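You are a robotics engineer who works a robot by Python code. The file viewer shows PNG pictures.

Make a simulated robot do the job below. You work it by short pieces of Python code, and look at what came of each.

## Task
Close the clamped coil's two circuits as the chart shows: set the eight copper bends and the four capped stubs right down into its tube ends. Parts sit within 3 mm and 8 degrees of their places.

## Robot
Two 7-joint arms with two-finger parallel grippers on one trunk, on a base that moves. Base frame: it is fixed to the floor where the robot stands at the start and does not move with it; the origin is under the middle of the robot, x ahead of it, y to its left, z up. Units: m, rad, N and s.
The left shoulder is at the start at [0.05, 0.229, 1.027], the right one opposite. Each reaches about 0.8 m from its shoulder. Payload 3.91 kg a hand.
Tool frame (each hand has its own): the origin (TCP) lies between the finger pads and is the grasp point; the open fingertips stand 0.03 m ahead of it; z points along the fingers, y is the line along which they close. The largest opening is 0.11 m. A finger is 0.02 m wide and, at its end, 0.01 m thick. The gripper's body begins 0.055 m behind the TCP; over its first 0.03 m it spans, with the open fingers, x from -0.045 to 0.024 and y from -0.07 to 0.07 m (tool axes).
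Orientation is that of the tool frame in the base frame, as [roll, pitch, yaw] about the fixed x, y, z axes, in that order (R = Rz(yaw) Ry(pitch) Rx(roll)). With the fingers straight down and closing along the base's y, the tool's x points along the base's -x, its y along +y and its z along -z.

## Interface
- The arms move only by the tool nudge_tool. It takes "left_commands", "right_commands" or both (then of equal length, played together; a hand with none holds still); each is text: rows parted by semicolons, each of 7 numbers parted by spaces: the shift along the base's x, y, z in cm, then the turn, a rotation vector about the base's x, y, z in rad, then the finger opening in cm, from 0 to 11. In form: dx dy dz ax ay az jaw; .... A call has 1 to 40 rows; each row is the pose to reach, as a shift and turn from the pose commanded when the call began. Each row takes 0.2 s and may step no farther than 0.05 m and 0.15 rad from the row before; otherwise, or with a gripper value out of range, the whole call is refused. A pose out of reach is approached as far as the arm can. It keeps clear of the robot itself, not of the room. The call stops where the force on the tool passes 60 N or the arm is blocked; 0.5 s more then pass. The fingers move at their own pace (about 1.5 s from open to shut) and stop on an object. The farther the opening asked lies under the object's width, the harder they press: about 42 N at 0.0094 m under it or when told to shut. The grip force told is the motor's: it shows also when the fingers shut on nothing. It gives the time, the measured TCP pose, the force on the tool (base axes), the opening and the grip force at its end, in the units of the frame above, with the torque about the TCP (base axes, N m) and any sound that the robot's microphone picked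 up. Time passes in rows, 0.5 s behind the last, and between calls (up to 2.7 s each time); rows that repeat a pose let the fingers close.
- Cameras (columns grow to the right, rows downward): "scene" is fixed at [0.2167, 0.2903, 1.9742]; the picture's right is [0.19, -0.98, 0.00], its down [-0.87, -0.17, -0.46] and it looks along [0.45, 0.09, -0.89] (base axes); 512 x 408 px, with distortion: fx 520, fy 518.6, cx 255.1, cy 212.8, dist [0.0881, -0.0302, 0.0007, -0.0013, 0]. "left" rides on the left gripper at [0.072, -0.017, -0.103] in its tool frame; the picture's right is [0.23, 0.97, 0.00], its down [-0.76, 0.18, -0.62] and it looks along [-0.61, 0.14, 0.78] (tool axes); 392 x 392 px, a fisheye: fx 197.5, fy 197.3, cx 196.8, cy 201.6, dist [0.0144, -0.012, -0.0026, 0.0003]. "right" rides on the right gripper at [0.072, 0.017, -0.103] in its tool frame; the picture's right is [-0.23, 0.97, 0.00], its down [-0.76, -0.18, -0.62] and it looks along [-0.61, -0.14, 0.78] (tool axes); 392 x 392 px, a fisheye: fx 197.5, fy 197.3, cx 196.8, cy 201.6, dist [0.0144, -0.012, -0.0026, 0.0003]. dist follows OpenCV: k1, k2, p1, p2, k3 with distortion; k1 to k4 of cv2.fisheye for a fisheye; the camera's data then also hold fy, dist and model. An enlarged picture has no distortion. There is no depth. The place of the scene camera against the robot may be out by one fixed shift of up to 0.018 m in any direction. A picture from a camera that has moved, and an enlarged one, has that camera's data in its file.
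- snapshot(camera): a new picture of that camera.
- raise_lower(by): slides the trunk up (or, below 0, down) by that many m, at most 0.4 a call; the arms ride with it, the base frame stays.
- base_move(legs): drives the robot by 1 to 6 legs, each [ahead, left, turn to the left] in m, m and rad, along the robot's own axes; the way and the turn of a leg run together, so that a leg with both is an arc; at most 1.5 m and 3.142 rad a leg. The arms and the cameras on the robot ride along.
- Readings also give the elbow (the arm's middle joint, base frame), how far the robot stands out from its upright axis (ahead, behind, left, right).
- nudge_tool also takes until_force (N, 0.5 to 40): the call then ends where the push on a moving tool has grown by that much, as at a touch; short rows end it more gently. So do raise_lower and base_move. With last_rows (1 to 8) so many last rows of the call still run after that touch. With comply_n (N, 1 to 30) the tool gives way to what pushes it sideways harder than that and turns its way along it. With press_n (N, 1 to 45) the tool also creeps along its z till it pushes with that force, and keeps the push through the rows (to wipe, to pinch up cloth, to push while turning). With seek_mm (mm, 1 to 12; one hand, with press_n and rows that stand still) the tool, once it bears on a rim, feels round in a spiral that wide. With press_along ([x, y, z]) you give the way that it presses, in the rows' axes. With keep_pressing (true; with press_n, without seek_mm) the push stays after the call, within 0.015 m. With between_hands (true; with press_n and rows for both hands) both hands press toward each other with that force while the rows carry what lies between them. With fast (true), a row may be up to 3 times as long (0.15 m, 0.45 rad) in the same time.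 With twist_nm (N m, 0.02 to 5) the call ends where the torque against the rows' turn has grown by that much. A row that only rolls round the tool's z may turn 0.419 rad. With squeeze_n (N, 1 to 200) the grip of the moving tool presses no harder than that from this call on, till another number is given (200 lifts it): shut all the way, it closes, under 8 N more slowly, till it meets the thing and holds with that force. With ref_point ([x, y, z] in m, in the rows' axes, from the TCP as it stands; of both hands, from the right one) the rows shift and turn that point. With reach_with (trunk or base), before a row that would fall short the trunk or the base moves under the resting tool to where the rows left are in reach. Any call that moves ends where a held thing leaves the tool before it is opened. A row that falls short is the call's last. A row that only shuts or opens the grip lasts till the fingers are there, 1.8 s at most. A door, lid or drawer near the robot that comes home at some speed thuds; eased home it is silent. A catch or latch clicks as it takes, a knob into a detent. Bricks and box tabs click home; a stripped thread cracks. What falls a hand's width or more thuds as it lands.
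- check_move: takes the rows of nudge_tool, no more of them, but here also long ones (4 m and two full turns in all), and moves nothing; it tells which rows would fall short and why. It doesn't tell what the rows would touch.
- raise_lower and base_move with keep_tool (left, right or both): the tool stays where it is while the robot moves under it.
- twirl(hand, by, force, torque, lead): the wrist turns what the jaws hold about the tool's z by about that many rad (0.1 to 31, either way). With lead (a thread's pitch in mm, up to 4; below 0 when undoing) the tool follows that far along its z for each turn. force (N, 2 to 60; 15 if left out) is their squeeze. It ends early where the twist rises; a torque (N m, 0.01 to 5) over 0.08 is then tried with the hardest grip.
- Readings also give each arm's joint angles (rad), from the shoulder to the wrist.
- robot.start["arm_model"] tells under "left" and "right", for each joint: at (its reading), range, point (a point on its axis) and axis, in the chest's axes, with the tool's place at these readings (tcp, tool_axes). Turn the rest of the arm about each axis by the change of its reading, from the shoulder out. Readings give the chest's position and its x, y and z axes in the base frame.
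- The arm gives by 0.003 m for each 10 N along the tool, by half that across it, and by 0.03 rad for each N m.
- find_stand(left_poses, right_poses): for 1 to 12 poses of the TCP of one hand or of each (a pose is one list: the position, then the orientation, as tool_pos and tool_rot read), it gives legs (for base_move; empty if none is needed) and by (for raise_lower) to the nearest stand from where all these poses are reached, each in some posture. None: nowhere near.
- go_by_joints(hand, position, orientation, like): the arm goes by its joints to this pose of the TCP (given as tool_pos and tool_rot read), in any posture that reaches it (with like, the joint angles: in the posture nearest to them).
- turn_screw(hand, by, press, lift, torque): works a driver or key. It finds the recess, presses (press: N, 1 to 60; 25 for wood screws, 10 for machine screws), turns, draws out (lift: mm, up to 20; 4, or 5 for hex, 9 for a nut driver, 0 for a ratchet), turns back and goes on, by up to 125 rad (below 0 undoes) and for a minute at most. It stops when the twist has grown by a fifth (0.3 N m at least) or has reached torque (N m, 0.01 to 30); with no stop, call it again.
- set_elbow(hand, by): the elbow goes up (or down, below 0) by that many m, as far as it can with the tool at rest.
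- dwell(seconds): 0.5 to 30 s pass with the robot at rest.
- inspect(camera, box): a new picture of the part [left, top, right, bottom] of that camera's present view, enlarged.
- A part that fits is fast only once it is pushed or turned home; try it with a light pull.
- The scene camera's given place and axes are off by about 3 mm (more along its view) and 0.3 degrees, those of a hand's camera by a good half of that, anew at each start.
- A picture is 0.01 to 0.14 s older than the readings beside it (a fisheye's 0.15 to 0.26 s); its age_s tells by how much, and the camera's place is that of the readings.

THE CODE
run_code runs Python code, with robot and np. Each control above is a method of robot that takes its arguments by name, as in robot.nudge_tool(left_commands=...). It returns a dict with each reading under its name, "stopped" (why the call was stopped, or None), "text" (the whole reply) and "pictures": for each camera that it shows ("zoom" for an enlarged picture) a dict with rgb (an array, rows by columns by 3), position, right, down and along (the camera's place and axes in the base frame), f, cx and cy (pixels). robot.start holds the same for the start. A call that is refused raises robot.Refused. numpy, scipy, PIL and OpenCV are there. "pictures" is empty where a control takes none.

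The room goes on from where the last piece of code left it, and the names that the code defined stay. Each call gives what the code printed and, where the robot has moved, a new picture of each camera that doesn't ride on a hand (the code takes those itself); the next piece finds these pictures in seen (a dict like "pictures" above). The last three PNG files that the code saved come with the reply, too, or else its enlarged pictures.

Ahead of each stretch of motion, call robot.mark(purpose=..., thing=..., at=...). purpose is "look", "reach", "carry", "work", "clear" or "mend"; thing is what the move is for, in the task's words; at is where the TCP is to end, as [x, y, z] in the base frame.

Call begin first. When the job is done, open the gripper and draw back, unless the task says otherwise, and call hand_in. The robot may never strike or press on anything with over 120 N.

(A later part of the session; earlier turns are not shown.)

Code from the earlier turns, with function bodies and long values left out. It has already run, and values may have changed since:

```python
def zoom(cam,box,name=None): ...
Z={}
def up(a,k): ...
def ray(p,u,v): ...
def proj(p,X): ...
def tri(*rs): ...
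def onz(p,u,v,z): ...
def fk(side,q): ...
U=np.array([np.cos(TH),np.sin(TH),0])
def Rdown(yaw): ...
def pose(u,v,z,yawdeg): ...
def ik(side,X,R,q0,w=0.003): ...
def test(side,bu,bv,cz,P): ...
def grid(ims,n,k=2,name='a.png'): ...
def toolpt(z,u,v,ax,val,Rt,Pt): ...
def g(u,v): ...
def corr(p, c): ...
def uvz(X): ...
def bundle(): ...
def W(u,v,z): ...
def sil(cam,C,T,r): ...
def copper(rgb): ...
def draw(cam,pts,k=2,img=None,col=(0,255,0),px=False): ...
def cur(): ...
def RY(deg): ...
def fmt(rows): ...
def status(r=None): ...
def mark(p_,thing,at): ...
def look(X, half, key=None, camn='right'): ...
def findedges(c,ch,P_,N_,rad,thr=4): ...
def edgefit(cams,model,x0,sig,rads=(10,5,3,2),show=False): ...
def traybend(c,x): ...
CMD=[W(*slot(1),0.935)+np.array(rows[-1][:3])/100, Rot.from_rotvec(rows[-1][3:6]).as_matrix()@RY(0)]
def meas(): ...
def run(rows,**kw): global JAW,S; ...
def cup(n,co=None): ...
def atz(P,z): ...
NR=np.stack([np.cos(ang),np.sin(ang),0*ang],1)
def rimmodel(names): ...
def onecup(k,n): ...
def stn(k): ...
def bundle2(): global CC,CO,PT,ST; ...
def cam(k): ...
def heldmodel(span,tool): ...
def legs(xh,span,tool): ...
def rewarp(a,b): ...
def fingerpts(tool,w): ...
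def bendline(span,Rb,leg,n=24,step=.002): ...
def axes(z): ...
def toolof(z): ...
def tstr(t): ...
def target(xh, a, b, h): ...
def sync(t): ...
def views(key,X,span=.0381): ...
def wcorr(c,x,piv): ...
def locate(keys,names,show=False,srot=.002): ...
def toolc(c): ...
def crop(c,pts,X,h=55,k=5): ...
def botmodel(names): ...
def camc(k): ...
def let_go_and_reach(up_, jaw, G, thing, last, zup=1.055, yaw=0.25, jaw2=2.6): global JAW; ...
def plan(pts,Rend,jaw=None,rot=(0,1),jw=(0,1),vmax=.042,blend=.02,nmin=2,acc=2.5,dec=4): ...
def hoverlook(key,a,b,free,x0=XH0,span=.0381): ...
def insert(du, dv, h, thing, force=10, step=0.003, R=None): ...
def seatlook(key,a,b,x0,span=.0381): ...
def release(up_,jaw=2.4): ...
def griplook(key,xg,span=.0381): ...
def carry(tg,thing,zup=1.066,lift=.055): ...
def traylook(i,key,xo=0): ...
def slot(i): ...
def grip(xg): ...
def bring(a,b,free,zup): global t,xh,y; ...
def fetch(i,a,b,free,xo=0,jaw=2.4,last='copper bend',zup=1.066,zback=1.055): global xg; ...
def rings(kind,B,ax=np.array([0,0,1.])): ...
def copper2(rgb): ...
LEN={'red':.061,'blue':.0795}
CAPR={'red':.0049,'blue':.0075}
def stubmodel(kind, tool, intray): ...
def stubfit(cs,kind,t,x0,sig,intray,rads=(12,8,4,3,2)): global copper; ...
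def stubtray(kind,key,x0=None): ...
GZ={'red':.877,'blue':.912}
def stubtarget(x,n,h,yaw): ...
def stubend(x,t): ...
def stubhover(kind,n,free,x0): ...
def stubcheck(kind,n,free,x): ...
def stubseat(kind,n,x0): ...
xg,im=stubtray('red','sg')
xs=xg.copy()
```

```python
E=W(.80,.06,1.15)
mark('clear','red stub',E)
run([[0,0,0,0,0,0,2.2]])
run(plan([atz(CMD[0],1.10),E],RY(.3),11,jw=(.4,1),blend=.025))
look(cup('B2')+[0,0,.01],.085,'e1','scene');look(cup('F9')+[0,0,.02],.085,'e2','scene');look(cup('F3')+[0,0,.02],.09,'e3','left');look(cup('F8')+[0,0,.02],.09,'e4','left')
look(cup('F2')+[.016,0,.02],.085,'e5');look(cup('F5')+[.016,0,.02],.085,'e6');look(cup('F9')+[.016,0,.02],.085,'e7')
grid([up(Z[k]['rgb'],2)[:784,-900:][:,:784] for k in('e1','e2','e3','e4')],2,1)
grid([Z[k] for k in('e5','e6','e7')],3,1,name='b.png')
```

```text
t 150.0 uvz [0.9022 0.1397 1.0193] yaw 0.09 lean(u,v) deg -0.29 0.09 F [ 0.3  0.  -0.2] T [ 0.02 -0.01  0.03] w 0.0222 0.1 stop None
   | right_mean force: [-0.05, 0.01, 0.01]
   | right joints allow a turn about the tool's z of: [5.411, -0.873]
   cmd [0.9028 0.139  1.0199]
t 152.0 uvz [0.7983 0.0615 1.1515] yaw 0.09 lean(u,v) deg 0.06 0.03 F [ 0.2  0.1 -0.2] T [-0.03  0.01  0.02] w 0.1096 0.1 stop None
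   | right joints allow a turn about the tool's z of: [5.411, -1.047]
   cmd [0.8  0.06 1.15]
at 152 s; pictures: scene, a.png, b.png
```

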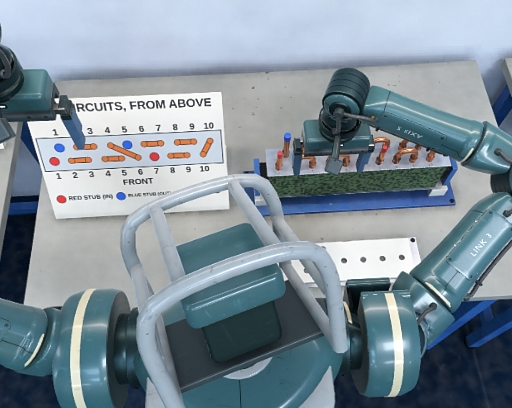

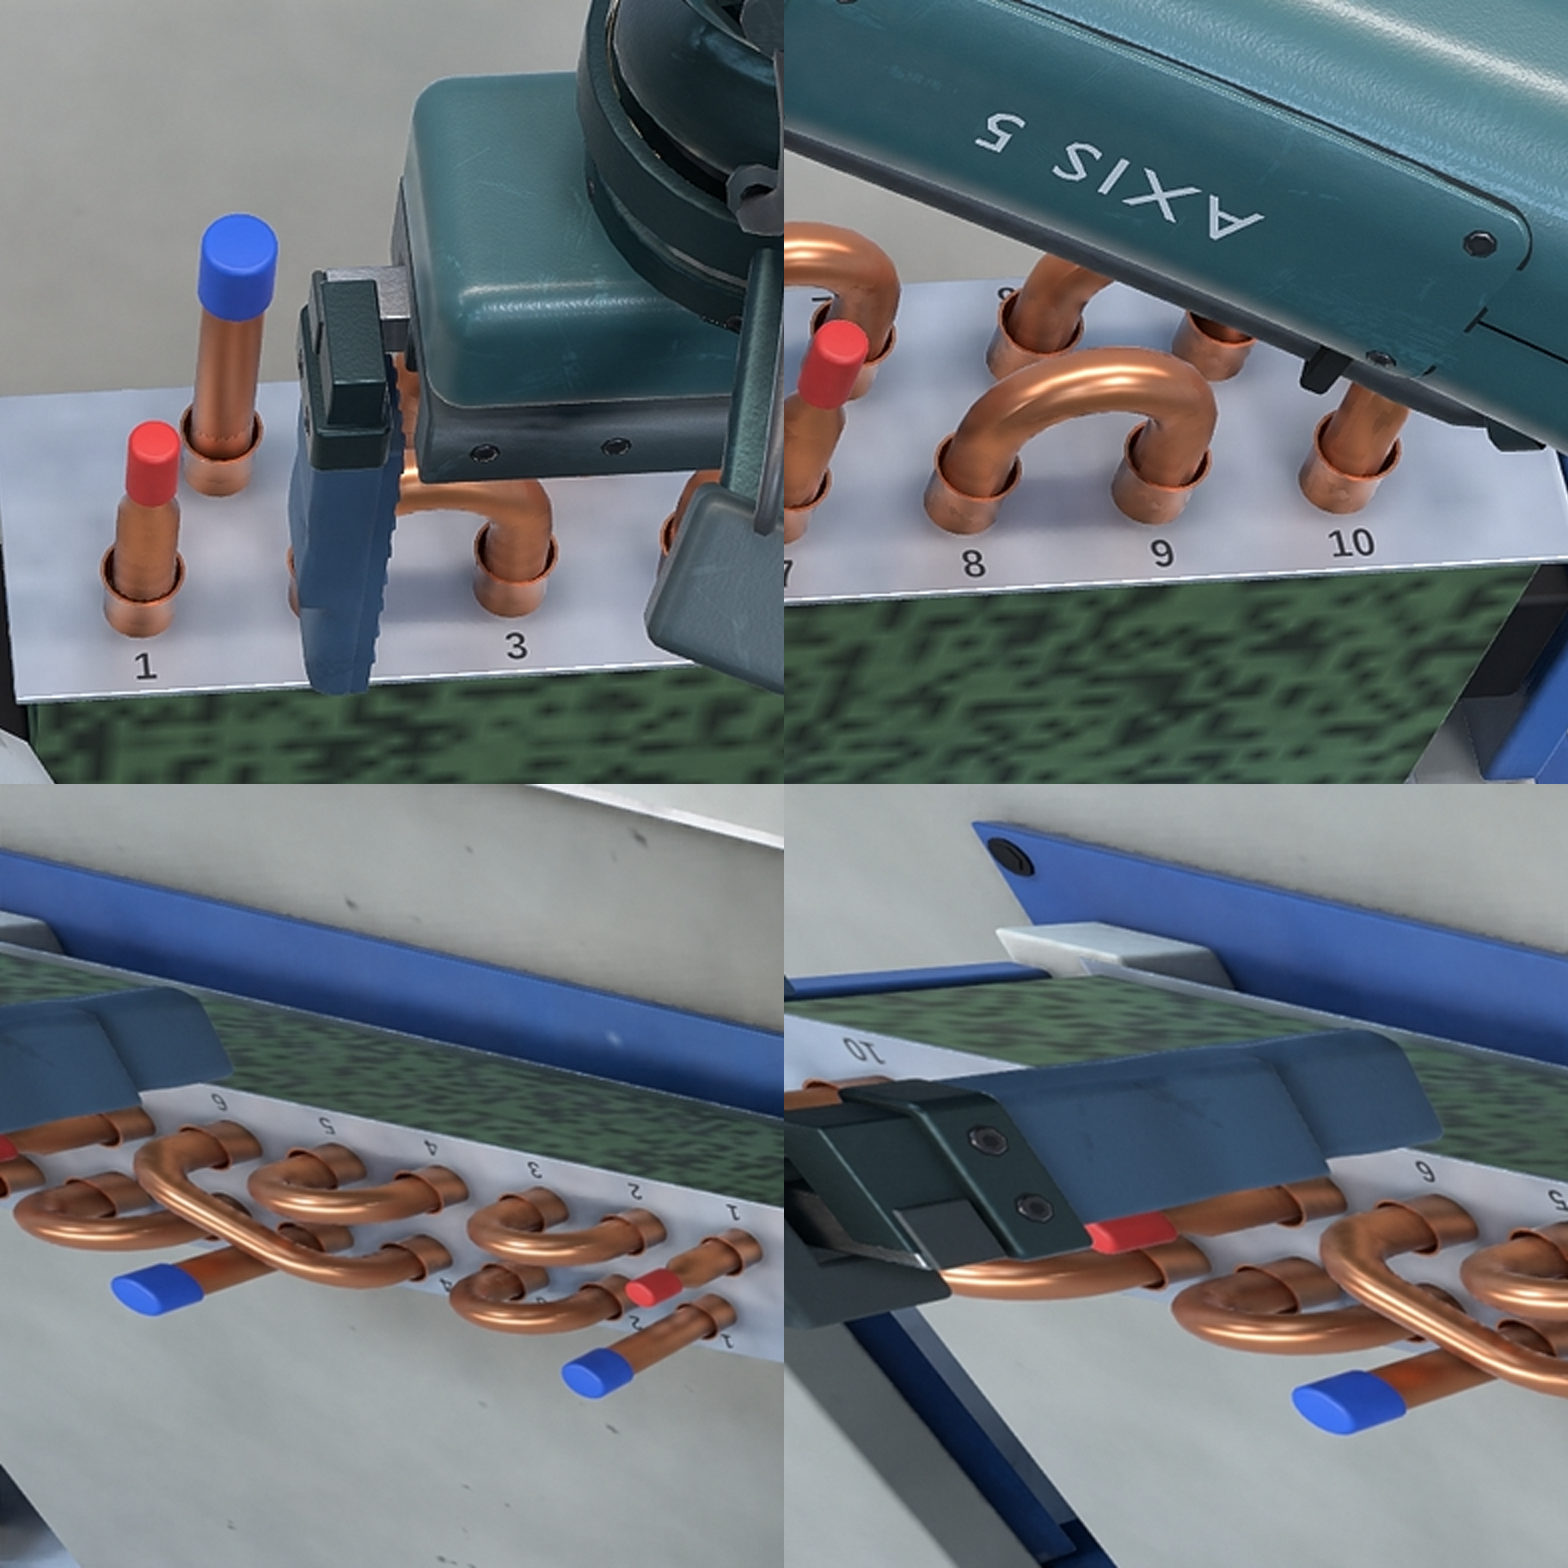

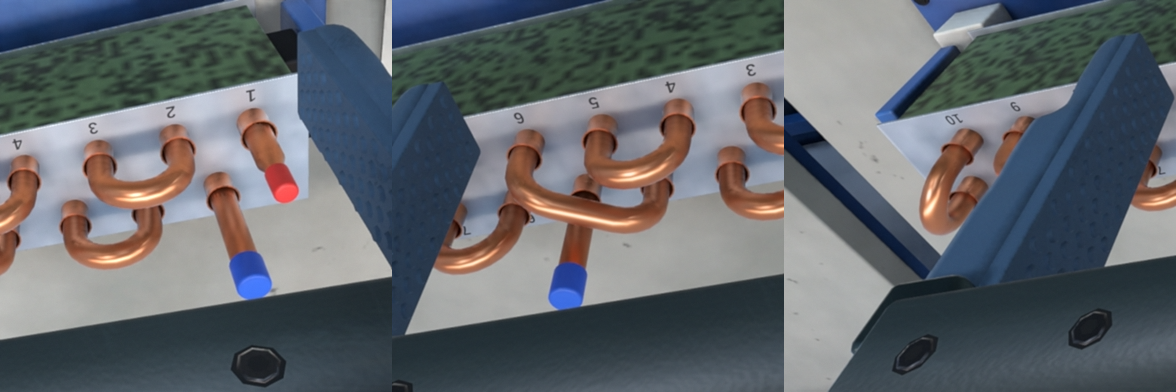

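```python
BENDS=[('F2','F3'),('B2','B3'),('F4','F5'),('B4','F6'),('B6','B7'),('F8','F9'),('B8','B9'),('F10','B10')]
STUBS={'F1':'red','F7':'red','B1':'blue','B5':'blue'}
def ideal(c):
    out=[]
    for a,b in BENDS:
        d=cup(a)-cup(b); sp=np.linalg.norm(d); d/=sp; R_=np.stack([d,np.cross([0,0,1],d),[0,0,1]],1)
        C,T=bendline(sp,.01905,.027,n=8,step=.004); out.append(sil(c,C@R_.T+(cup(a)+cup(b))/2+[0,0,.0439-.0145],T@R_.T,.00635)[0])
    for n,k in STUBS.items(): out.append(cup(n)+[0,0,LEN[k]-.015]+NR[::2]*CAPR[k])
    return np.vstack(out)
fr,_=locate(['e5','e6'],['F1','F2','F3','F4','F5','F6','B1']); fl,_=locate(['e3'],['F1','F2','F3','F4','F5','F6','B1'])
cs=[fr('e5'),fr('e6'),fr('e7'),fl('e3')]
grid([draw(c,ideal(c)) for c in cs],2,1)
grid([draw(cam(k),ideal(cam(k)))[:784,:784] for k in('e1','e2')],2,1,name='b.png')
```

```text
locate ['e5', 'e6'] [ 1.1   1.28 -0.83 -0.21 -0.33  0.6   8.65  7.5 ] (134, 0.09)
locate ['e3'] [-0.45  0.68 -0.27  1.97  1.31 -1.24  7.88  7.43] (73, 0.52)
at 152 s; pictures: a.png, b.png
```

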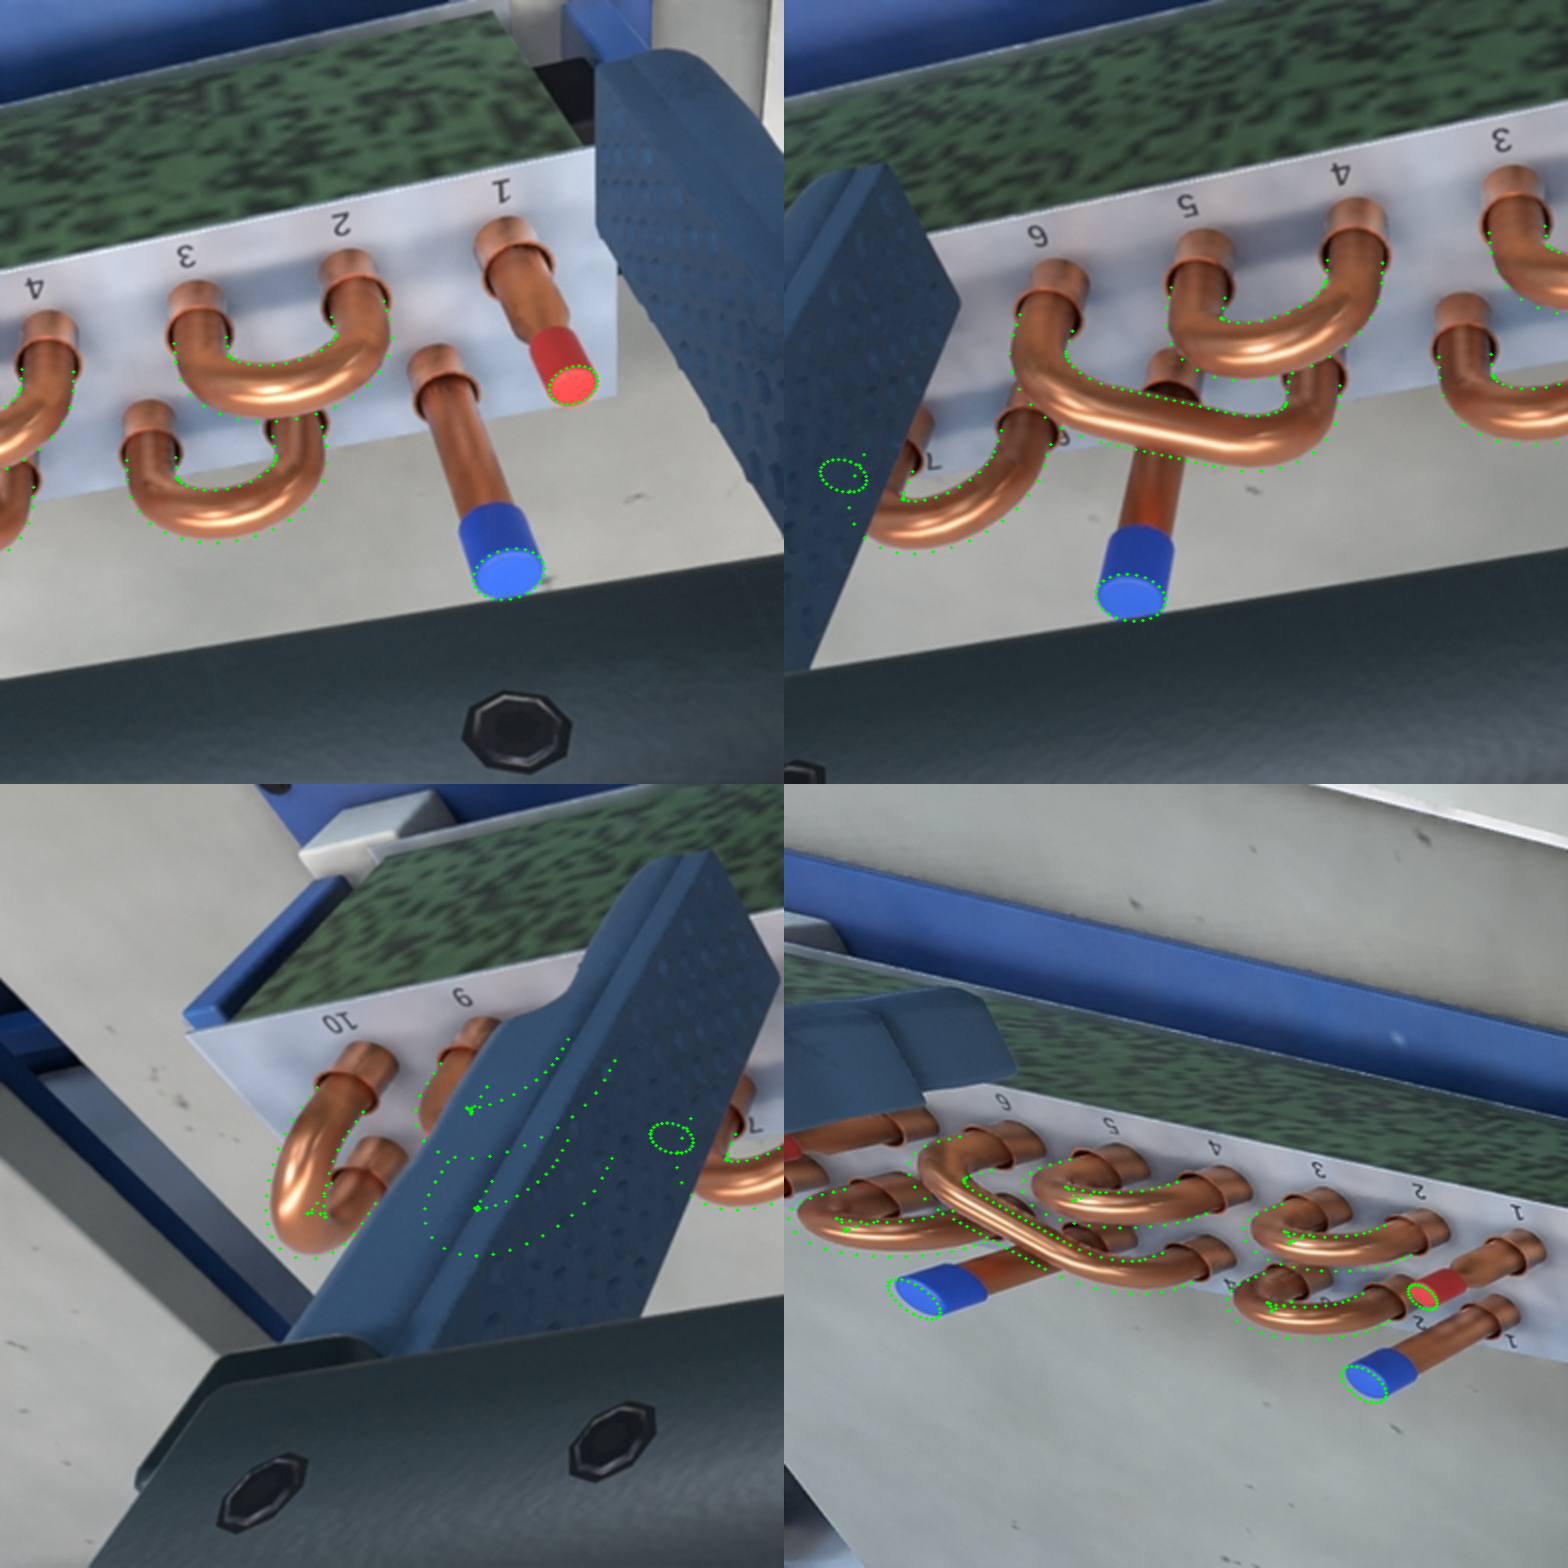

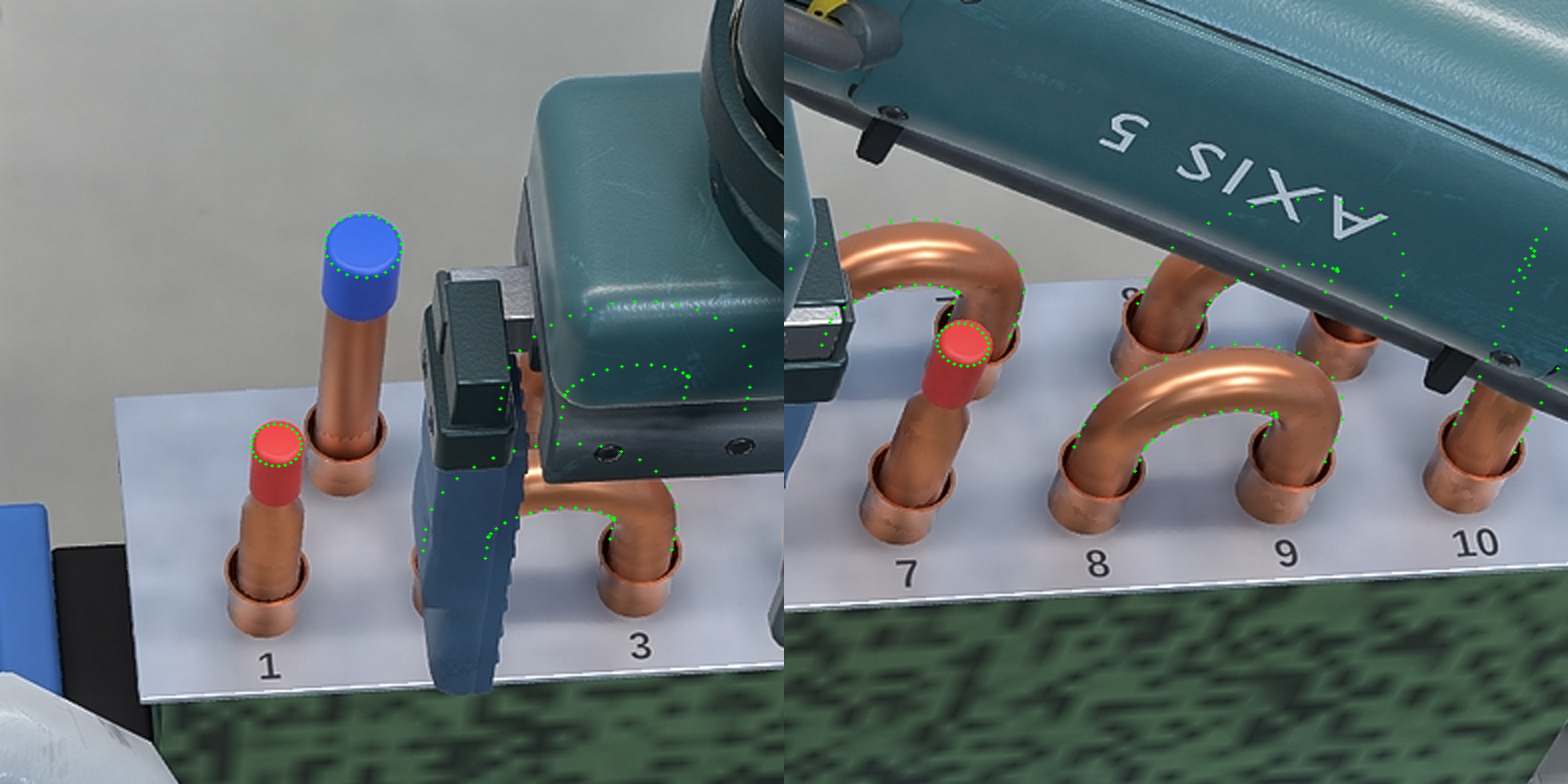

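Request:
hand_in()

```text
Handed in.
```

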